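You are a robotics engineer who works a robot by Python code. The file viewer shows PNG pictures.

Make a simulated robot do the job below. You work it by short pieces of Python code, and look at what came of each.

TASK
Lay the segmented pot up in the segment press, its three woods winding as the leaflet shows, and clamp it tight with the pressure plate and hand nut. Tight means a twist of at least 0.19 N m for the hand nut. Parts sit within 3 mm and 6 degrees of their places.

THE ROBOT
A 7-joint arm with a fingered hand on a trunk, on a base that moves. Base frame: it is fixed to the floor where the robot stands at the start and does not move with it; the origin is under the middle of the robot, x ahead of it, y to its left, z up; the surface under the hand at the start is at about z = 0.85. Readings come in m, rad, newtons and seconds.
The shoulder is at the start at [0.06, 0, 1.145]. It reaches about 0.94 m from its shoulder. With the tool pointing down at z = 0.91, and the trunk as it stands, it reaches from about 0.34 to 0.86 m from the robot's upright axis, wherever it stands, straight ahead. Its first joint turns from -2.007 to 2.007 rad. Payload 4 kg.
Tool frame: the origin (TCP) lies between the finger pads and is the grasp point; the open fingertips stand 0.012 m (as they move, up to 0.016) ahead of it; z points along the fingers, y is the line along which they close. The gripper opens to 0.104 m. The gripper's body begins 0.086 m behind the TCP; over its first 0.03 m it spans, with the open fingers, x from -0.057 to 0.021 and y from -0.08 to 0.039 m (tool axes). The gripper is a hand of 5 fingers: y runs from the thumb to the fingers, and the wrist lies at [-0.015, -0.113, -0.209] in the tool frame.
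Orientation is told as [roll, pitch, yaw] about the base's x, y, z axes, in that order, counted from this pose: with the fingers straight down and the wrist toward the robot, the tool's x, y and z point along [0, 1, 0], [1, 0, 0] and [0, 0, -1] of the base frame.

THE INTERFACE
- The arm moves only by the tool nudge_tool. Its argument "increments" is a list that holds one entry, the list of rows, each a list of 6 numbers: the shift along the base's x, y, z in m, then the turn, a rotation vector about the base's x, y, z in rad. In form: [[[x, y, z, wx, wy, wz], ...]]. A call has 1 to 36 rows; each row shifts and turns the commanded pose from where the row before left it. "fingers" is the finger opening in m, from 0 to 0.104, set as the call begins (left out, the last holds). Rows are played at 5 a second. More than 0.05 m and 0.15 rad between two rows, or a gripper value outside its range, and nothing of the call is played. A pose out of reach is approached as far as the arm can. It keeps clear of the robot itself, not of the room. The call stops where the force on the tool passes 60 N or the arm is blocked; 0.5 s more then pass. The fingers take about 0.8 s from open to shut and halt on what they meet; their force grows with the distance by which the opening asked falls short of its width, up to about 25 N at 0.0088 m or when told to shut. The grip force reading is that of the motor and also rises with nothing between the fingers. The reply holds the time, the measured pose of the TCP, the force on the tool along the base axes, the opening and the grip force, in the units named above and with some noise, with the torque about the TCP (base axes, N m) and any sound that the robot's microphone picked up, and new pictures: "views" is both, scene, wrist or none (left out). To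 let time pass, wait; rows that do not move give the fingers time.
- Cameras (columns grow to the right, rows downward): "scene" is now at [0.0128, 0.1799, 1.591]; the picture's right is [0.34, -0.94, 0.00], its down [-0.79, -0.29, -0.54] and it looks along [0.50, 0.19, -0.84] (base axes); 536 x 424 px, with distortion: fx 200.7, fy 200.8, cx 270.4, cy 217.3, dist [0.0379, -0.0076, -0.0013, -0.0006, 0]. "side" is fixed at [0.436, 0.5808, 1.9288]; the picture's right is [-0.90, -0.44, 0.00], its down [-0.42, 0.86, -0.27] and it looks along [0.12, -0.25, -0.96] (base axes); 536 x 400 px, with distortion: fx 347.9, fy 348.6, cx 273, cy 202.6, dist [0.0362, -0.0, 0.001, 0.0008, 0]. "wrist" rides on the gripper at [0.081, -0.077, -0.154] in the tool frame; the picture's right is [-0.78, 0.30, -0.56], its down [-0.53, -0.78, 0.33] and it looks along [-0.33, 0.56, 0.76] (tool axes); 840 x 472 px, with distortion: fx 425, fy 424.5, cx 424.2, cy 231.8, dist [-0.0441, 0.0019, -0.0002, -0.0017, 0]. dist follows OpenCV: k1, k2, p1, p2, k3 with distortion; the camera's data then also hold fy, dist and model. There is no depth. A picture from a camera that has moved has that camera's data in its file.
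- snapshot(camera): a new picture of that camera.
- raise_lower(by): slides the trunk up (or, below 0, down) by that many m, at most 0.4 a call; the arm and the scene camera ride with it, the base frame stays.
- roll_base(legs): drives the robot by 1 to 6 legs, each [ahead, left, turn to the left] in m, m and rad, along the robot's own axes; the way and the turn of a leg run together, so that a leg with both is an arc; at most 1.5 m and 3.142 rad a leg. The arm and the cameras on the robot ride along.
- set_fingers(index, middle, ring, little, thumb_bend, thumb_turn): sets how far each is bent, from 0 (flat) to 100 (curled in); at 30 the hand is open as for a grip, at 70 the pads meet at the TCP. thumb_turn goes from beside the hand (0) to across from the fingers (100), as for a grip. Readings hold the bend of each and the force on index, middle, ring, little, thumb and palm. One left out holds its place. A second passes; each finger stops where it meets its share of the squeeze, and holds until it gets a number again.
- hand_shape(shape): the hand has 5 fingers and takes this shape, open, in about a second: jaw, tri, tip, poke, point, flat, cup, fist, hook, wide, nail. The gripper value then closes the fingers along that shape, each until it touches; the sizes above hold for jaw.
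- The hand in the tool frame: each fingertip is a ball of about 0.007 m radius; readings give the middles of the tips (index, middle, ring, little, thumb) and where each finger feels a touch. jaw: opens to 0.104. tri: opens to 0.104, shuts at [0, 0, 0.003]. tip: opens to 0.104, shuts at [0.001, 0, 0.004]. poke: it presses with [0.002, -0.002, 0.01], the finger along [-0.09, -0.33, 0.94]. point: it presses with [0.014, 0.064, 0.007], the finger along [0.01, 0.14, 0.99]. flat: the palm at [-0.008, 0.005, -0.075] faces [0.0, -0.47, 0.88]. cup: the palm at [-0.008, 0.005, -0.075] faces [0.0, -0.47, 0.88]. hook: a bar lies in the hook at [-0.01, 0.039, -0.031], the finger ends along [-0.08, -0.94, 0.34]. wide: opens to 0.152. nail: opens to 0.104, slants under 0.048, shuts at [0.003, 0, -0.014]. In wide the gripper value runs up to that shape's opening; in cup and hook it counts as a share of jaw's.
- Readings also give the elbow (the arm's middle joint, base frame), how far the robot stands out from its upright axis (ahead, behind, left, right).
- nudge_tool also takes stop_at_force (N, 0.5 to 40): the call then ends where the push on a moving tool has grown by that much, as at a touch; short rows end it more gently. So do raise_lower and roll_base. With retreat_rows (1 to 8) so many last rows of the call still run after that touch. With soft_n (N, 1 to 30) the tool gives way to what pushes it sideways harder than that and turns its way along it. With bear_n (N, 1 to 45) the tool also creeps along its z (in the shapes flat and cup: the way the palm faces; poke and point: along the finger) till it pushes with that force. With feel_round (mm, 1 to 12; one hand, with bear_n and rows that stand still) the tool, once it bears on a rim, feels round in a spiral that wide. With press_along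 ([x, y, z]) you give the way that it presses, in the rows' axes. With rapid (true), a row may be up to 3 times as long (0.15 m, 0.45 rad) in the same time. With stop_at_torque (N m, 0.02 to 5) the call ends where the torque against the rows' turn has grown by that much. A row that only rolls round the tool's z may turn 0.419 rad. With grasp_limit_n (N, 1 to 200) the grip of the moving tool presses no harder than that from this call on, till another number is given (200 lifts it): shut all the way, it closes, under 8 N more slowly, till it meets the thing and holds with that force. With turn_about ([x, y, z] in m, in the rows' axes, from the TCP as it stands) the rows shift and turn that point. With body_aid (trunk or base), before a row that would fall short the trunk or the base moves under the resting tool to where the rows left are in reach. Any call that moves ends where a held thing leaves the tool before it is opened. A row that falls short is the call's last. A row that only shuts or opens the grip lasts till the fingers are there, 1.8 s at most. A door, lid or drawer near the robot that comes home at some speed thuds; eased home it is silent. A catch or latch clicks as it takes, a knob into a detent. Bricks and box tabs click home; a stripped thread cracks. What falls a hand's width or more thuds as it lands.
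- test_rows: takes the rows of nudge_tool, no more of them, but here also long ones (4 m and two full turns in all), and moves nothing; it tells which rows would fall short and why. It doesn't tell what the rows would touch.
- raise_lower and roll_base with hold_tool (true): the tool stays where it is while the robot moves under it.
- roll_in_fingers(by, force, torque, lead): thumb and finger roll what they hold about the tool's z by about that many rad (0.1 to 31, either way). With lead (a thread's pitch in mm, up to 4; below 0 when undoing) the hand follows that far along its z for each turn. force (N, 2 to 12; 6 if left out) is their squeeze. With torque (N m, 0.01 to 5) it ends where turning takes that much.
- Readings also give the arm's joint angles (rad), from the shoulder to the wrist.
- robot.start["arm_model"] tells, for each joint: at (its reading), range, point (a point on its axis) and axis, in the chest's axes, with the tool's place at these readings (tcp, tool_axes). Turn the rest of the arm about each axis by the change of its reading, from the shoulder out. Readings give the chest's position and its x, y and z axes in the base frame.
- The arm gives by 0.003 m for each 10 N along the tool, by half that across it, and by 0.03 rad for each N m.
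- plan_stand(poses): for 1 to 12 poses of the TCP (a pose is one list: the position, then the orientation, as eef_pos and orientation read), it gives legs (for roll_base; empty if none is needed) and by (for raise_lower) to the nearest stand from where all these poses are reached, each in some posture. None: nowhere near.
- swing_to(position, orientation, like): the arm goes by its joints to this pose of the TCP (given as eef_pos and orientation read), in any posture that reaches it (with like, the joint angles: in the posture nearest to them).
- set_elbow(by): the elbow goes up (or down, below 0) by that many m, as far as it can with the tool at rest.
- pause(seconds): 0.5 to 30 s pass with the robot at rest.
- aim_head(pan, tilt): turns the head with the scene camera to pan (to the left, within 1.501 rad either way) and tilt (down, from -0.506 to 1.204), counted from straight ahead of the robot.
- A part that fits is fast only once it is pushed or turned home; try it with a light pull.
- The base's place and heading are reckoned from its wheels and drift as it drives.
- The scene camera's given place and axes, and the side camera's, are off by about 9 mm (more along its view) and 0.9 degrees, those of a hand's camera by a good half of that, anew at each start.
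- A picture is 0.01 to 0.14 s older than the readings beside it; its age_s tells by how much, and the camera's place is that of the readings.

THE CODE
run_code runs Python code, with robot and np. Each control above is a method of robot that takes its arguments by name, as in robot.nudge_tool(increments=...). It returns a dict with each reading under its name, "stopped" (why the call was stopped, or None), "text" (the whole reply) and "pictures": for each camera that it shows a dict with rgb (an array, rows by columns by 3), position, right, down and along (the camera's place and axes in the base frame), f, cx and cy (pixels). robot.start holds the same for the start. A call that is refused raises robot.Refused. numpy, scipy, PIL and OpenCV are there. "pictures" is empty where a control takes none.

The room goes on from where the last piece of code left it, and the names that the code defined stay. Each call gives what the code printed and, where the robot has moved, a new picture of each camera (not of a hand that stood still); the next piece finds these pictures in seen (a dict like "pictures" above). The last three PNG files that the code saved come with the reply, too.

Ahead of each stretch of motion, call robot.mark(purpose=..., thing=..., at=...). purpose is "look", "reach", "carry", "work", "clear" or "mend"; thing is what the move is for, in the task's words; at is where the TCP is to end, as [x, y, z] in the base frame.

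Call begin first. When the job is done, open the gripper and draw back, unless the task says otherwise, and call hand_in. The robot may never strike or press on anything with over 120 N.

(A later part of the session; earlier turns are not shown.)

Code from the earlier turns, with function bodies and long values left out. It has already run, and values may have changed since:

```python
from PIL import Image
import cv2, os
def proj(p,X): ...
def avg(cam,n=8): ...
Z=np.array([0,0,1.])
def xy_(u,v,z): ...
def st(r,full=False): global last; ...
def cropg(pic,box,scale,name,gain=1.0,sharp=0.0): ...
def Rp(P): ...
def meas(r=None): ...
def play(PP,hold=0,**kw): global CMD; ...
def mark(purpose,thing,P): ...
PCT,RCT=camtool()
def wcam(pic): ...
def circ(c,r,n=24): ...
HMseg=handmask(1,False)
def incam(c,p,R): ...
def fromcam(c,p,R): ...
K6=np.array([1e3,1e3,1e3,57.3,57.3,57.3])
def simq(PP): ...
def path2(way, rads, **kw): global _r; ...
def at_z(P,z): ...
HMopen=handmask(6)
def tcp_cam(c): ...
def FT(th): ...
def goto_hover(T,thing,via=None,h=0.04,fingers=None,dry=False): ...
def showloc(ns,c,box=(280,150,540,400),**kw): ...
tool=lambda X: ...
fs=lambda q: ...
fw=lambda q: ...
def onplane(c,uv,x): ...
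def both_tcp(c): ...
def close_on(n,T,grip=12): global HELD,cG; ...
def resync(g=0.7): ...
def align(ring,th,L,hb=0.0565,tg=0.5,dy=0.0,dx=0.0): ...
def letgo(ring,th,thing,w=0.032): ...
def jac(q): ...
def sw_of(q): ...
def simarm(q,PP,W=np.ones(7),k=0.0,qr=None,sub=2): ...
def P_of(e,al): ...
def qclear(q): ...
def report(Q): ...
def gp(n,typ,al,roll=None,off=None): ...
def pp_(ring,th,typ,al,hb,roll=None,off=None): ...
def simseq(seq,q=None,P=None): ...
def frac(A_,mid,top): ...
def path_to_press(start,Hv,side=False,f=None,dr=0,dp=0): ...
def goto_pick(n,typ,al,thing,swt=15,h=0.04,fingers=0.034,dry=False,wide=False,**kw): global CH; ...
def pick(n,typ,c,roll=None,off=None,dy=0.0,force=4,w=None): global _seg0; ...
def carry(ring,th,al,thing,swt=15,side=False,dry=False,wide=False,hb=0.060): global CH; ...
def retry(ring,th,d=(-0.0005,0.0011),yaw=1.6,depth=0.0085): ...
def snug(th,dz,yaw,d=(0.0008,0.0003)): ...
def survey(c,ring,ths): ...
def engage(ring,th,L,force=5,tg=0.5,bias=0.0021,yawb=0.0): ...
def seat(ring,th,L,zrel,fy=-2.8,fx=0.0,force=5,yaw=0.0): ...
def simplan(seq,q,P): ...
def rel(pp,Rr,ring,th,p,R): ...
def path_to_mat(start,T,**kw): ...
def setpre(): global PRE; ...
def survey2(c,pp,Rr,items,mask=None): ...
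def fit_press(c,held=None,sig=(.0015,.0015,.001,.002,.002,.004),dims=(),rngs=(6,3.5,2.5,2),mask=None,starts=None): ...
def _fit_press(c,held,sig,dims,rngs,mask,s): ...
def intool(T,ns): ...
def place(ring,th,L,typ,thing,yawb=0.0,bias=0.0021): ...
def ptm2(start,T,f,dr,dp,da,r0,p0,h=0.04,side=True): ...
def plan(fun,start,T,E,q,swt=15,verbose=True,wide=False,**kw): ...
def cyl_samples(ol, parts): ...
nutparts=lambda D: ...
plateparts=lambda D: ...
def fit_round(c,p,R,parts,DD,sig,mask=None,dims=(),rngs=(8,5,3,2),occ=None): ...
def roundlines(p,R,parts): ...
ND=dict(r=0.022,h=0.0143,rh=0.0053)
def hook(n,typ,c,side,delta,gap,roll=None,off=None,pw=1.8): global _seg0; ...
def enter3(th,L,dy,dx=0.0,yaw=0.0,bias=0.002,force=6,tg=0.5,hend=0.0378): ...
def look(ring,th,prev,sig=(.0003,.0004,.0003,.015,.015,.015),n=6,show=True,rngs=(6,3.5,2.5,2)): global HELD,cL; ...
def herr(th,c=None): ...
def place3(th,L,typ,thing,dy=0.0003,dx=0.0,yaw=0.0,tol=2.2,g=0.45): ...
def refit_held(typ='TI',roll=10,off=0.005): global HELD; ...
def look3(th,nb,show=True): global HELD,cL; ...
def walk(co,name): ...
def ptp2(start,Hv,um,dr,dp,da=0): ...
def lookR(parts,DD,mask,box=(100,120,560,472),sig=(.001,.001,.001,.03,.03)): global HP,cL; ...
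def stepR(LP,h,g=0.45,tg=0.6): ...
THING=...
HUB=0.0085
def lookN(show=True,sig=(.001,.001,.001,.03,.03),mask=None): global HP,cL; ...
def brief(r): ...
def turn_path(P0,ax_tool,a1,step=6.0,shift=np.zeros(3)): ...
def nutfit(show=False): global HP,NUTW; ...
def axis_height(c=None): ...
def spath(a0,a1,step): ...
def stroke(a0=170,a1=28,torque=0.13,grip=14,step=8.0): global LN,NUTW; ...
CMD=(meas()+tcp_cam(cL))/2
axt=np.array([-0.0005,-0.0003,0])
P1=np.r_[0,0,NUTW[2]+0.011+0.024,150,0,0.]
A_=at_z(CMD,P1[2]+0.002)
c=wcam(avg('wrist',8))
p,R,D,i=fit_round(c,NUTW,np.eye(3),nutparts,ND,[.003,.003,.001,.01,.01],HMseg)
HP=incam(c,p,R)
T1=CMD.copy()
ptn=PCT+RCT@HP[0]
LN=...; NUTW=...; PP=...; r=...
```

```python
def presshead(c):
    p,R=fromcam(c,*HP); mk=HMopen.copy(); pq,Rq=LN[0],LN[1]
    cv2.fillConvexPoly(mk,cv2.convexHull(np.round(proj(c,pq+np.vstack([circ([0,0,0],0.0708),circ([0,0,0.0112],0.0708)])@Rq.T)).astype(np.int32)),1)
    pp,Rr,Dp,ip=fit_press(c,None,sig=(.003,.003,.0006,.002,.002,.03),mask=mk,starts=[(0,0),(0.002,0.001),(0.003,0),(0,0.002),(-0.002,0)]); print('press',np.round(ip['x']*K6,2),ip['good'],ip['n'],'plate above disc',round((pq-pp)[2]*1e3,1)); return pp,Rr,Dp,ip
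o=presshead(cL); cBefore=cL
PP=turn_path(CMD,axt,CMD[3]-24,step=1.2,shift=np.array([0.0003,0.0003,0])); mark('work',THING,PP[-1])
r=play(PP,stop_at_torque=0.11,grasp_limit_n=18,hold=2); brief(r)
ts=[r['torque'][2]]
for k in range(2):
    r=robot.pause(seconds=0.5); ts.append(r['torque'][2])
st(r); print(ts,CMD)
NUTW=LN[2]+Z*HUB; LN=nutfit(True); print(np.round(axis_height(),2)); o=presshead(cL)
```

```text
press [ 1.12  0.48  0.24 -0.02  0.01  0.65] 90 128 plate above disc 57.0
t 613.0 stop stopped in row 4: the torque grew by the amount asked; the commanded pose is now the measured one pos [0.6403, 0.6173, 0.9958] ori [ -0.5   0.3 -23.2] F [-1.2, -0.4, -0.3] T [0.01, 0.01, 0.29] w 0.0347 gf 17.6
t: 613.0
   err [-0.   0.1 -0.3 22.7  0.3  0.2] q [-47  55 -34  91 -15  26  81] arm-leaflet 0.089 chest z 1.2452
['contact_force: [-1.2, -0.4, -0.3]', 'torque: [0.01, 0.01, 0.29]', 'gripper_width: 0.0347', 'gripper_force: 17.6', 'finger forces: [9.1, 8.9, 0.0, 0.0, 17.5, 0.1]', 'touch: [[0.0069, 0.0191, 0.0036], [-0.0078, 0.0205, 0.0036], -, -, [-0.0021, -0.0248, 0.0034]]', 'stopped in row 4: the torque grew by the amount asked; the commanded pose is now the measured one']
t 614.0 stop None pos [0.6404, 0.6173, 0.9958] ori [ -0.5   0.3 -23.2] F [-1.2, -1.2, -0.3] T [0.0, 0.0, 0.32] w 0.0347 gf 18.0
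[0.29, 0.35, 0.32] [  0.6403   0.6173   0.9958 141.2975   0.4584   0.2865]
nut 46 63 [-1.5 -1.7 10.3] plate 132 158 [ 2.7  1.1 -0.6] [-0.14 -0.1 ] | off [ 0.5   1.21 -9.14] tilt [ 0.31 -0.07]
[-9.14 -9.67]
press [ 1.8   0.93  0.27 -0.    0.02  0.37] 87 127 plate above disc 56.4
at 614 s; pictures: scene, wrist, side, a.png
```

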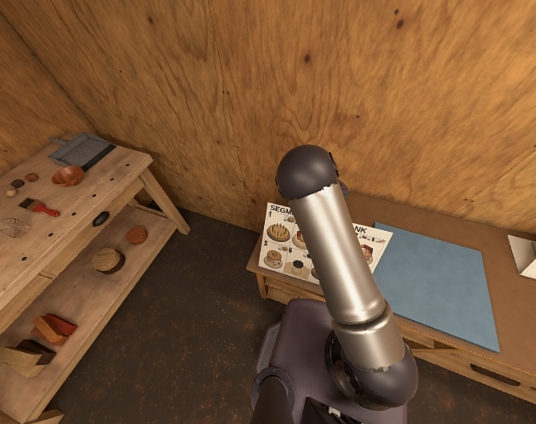

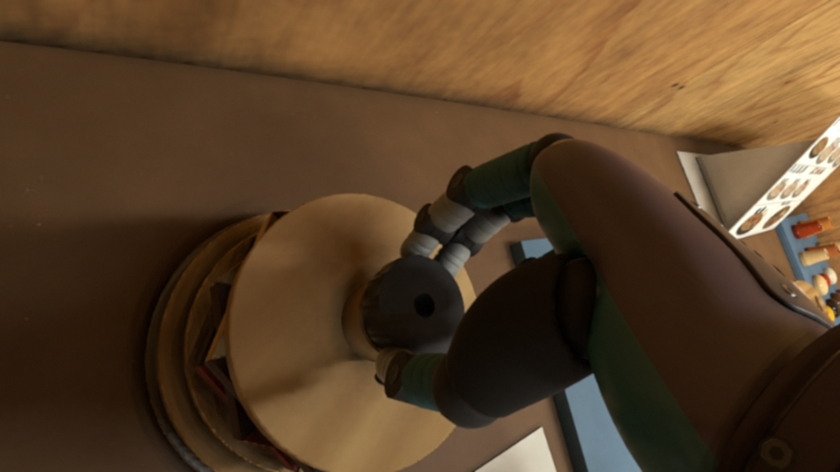

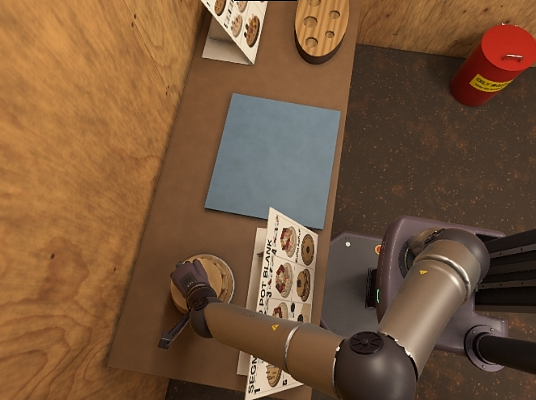

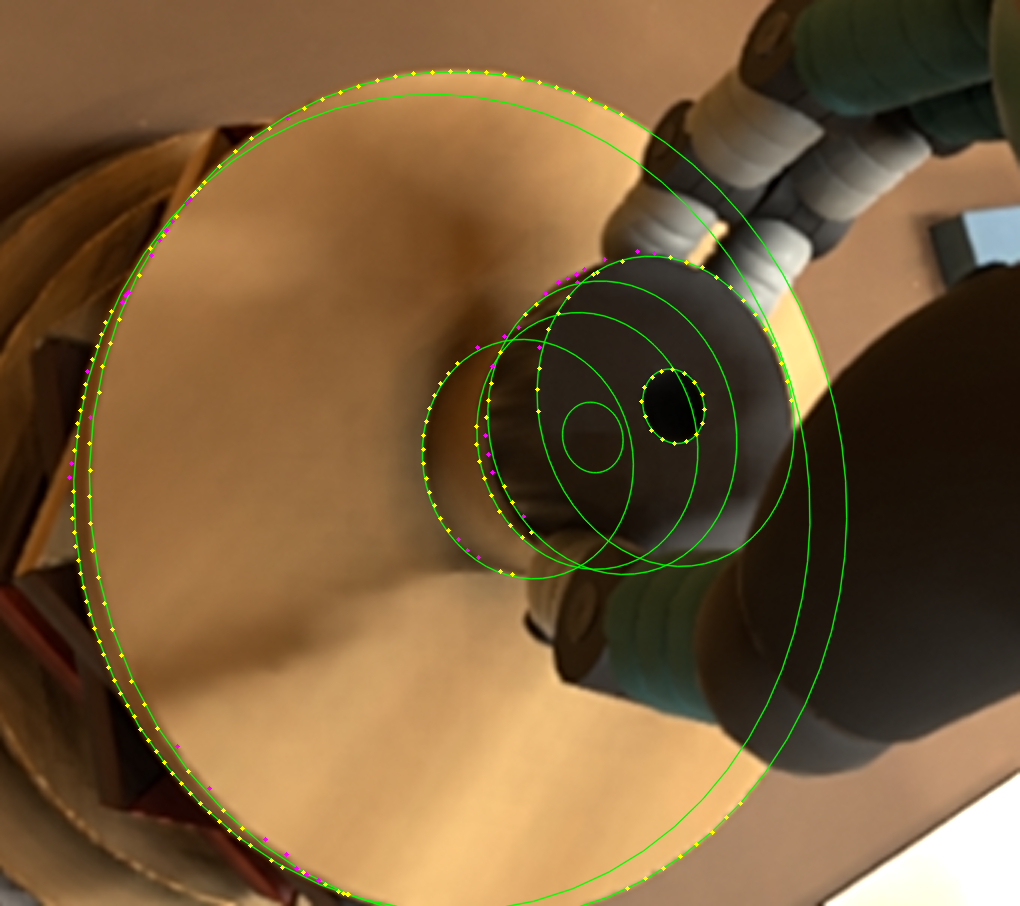

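```python
CH=np.array(last['chest position']); q=np.array(last['joint angles'])
A_=at_z(CMD,1.045); End=np.r_[xy_(0.795,0.555,1.065),CMD[3]-8,0,0]
PP=path2([A_,End],[(0.025,0.04)],v=0.025,acc=0.3,start=CMD); Q=simarm(q,PP,sub=3); s=simq(PP); print(len(PP),report(Q),s)
if s.startswith('every') and min(qclear(x) for x in Q)>0.04:
    mark('clear',THING,End); r=play(np.vstack([PP[:1],PP[:1],PP]),fingers=0.07); brief(r)
    cF=wcam(avg('wrist',12)); Image.fromarray(cropg(cF,(120,0,560,300),3,None,1.8,0.4)).save('a.png')
    sdF=avg('side',10); Image.fromarray(cropg(sdF,(100,60,400,400),3,None,1.3,0.4)).save('b.png')
```

```text
11 sw   27 wrist [-11  55  88] | clear  83 (end 139) | margin  58 (j1) | min j6  25 | max dq  4 every row is in reach
t 617.8 stop None pos [0.6157, 0.7461, 1.0658] ori [  0.1  -0.2 -31.9] F [-0.5, 1.2, 0.4] T [-0.03, 0.0, 0.0] w 0.0701 gf 0.0
   err [-2.1 -1.2  0.8 -0.7 -0.1 -0.2] q [-54  58 -34  68 -10  55  89] arm-leaflet 0.158 chest z 1.2451
['contact_force: [-0.5, 1.2, 0.4]', 'torque: [-0.03, 0.0, 0.0]', 'gripper_width: 0.0701', 'gripper_force: 0.0', 'finger forces: [0.0, 0.1, 0.1, 0.0, 0.0, 0.1]']
at 618 s; pictures: scene, wrist, side, a.png, b.png
```

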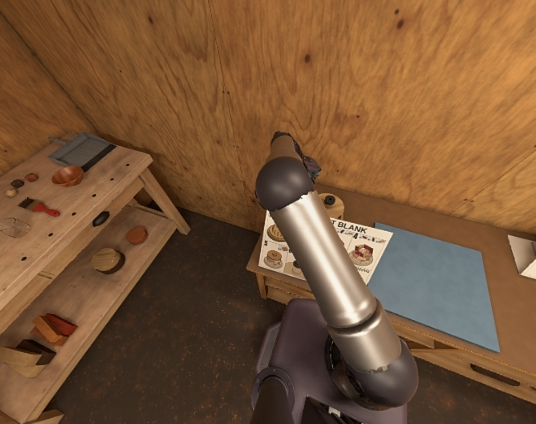

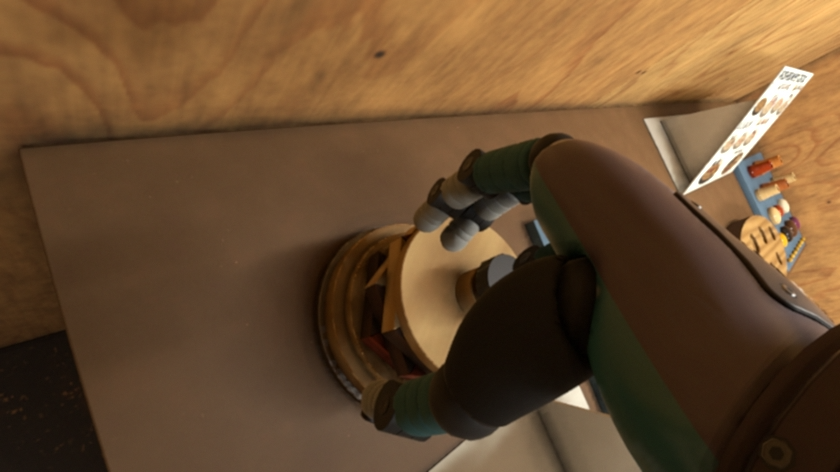

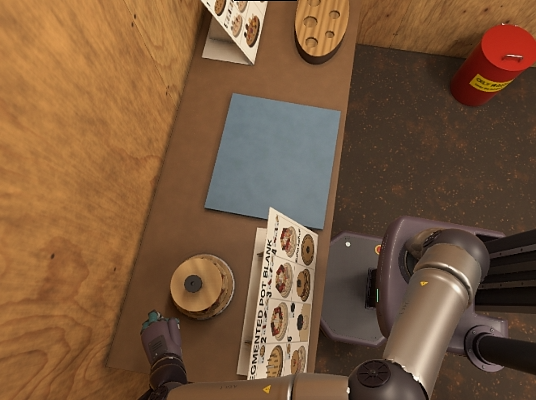

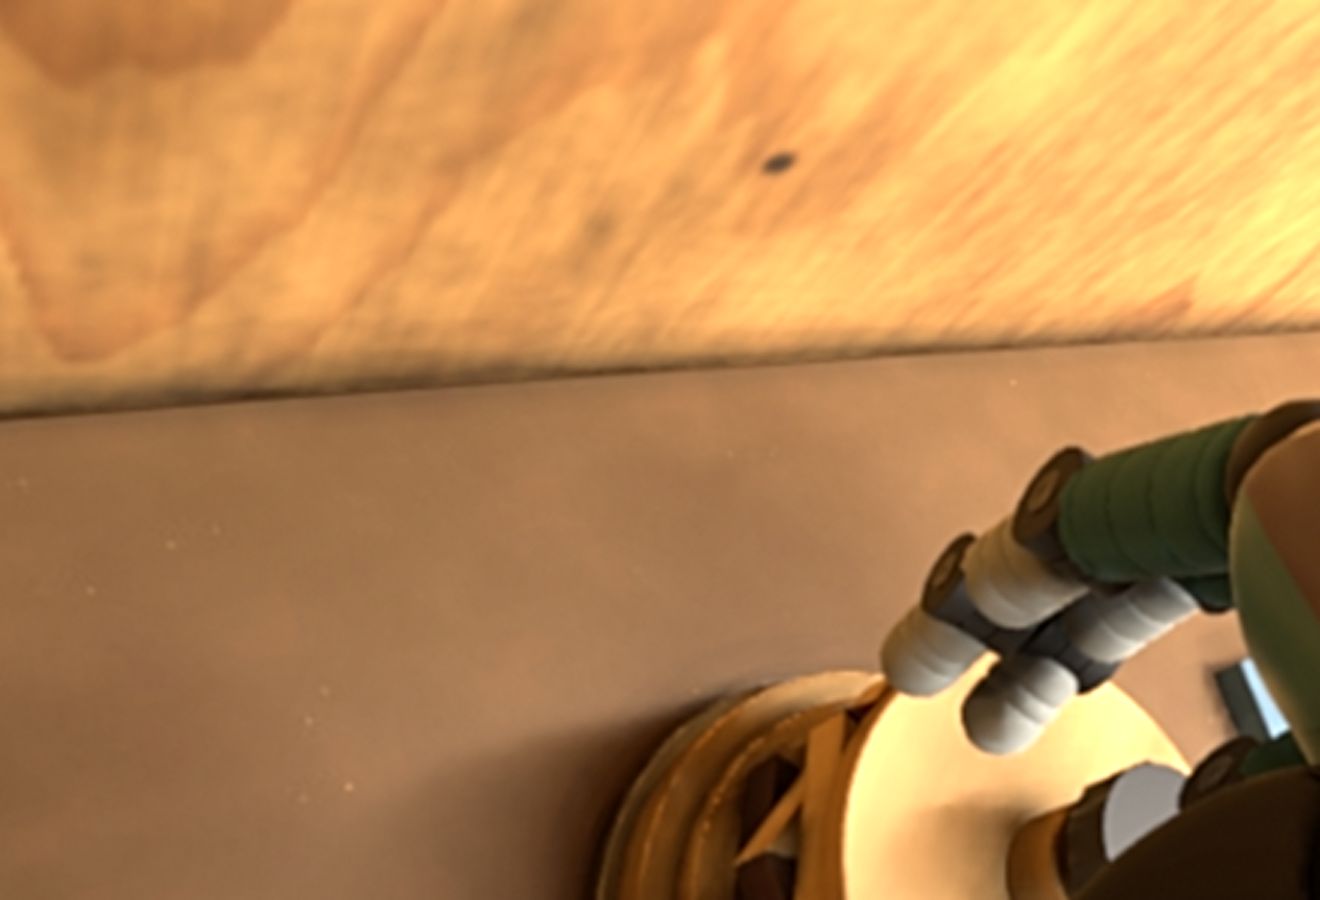

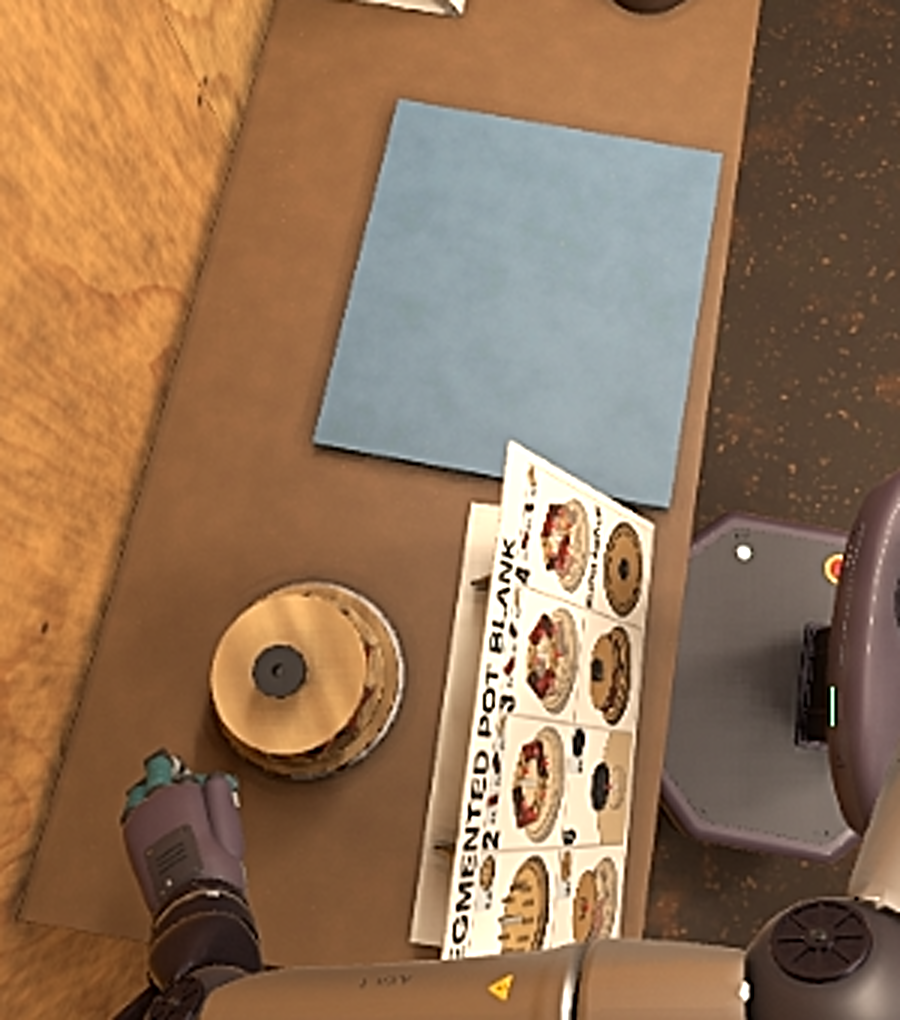

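```python
from PIL import Image
out=[]
for cam in ['wrist','side','scene']:
    r=robot.snapshot(camera=cam)
    p=r['pictures'][cam]
    im=Image.fromarray(np.asarray(p['rgb']).astype('uint8'))
    im=im.resize((im.width*2,im.height*2),Image.LANCZOS)
    im.save(f'final_{cam}.png')
print(r['text'][:1200])
```

```text
taken
at 618 s; pictures: final_wrist.png, final_side.png, final_scene.png
```

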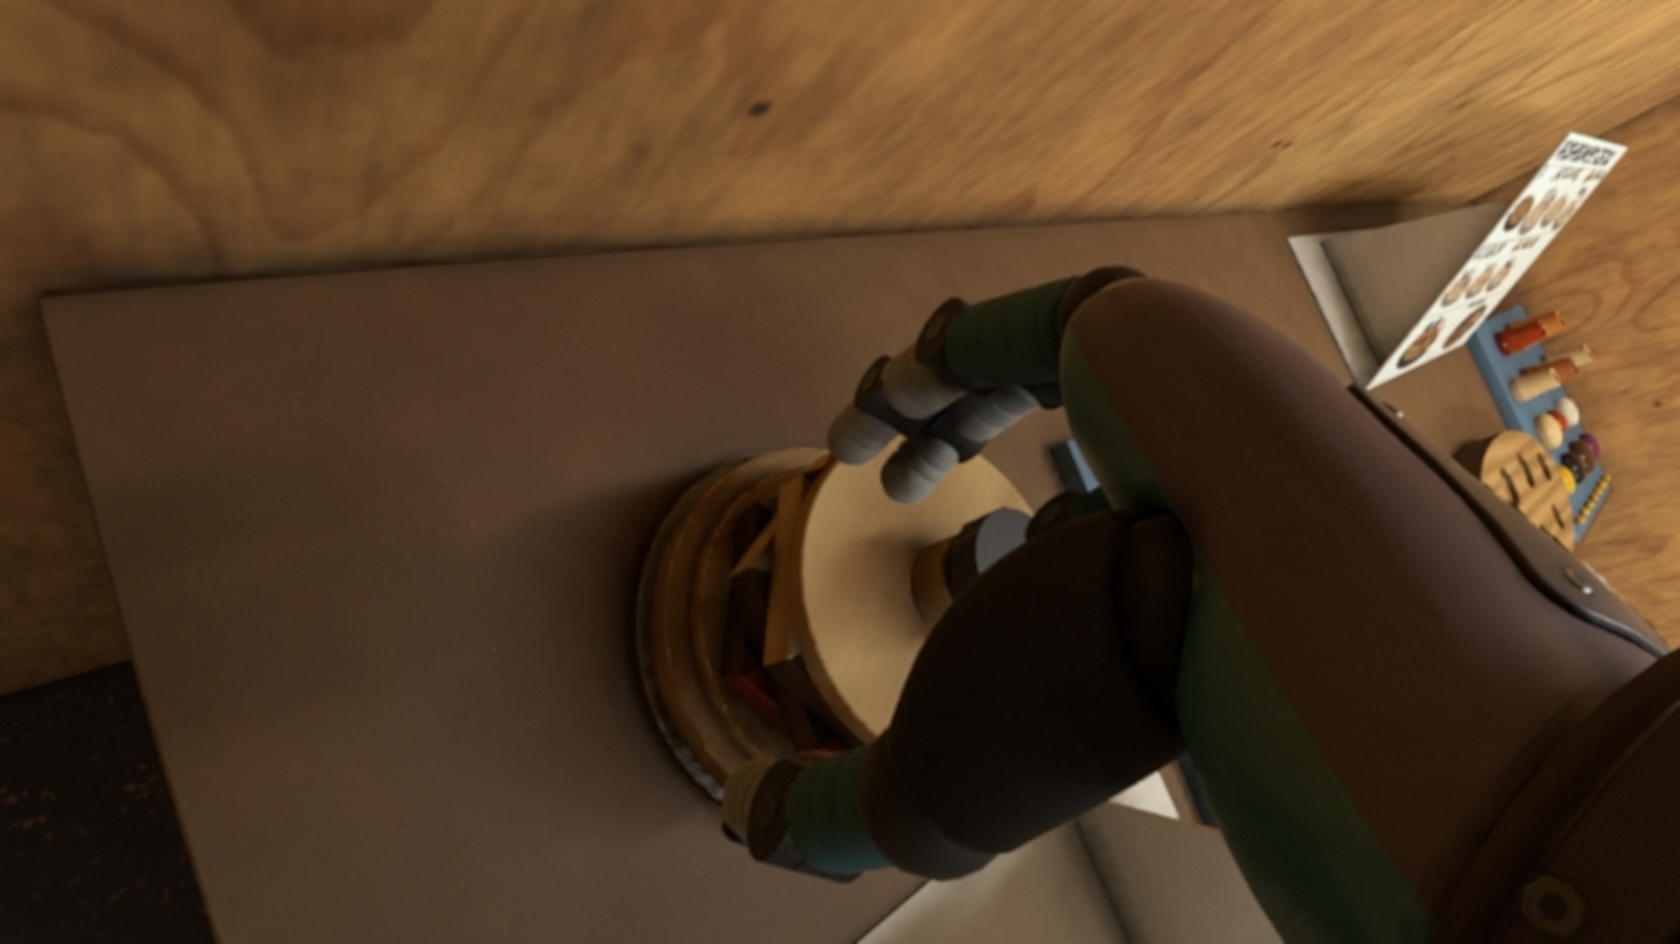

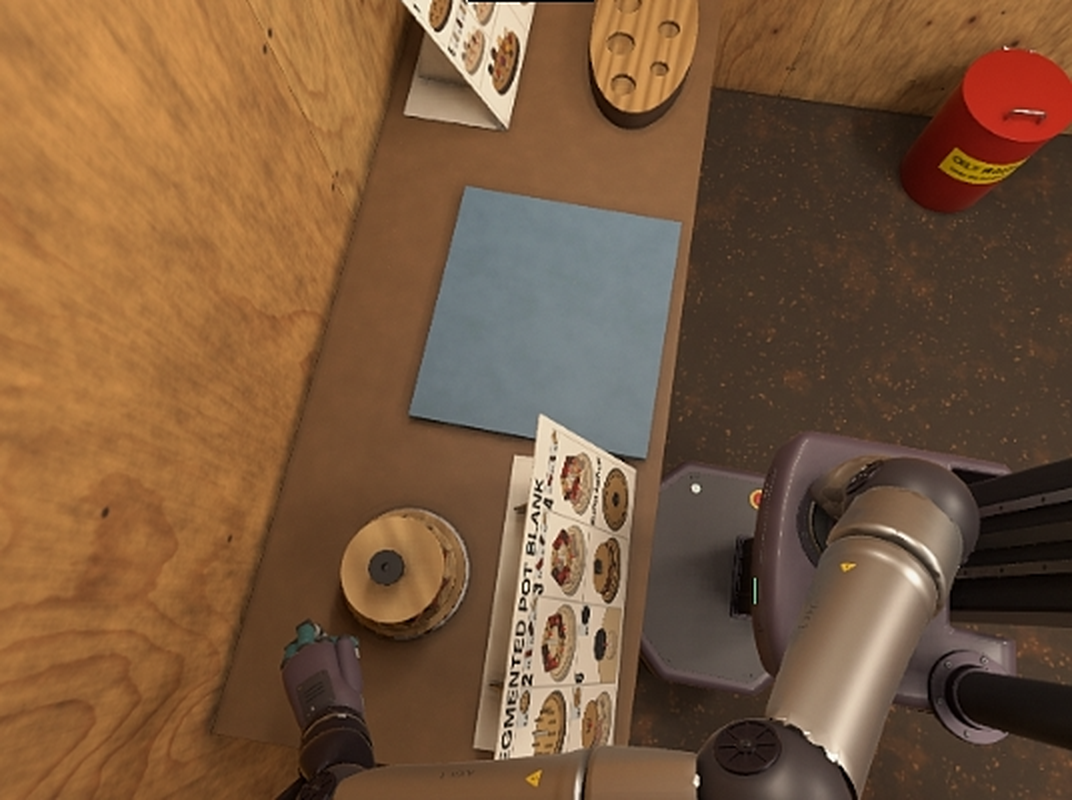

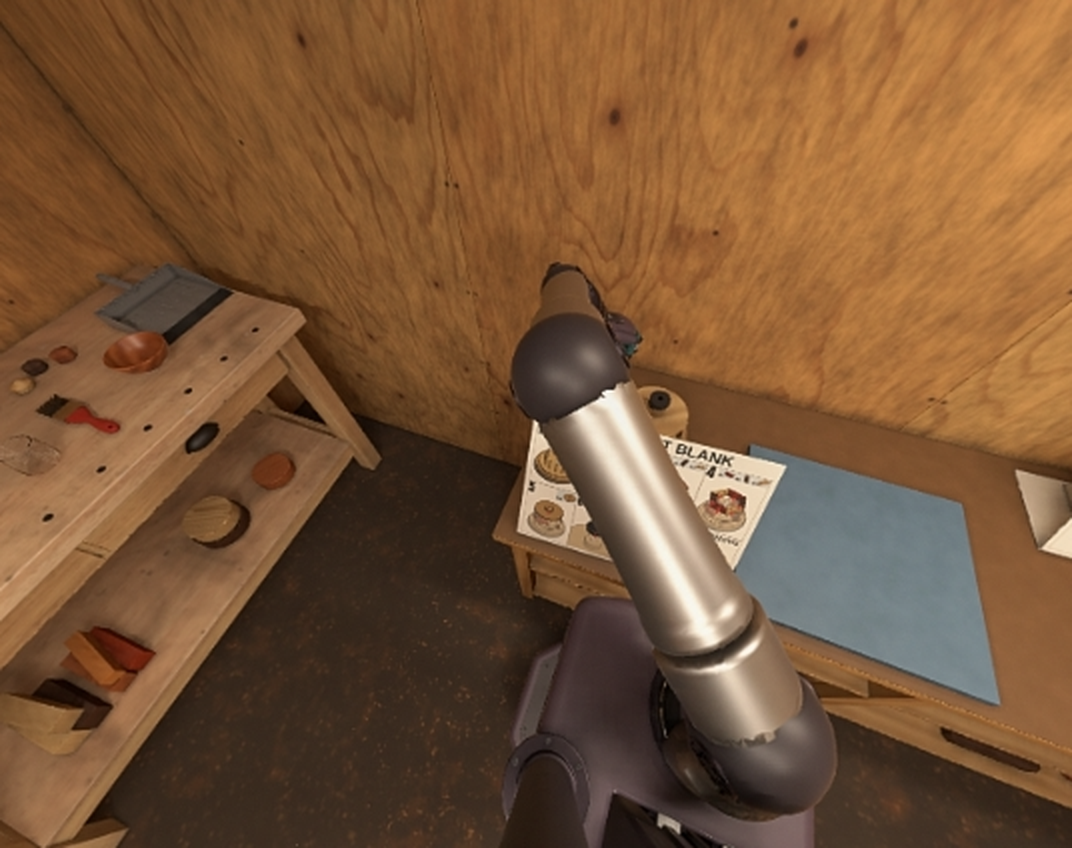

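Request:
hand_in()

```text
Handed in.
```

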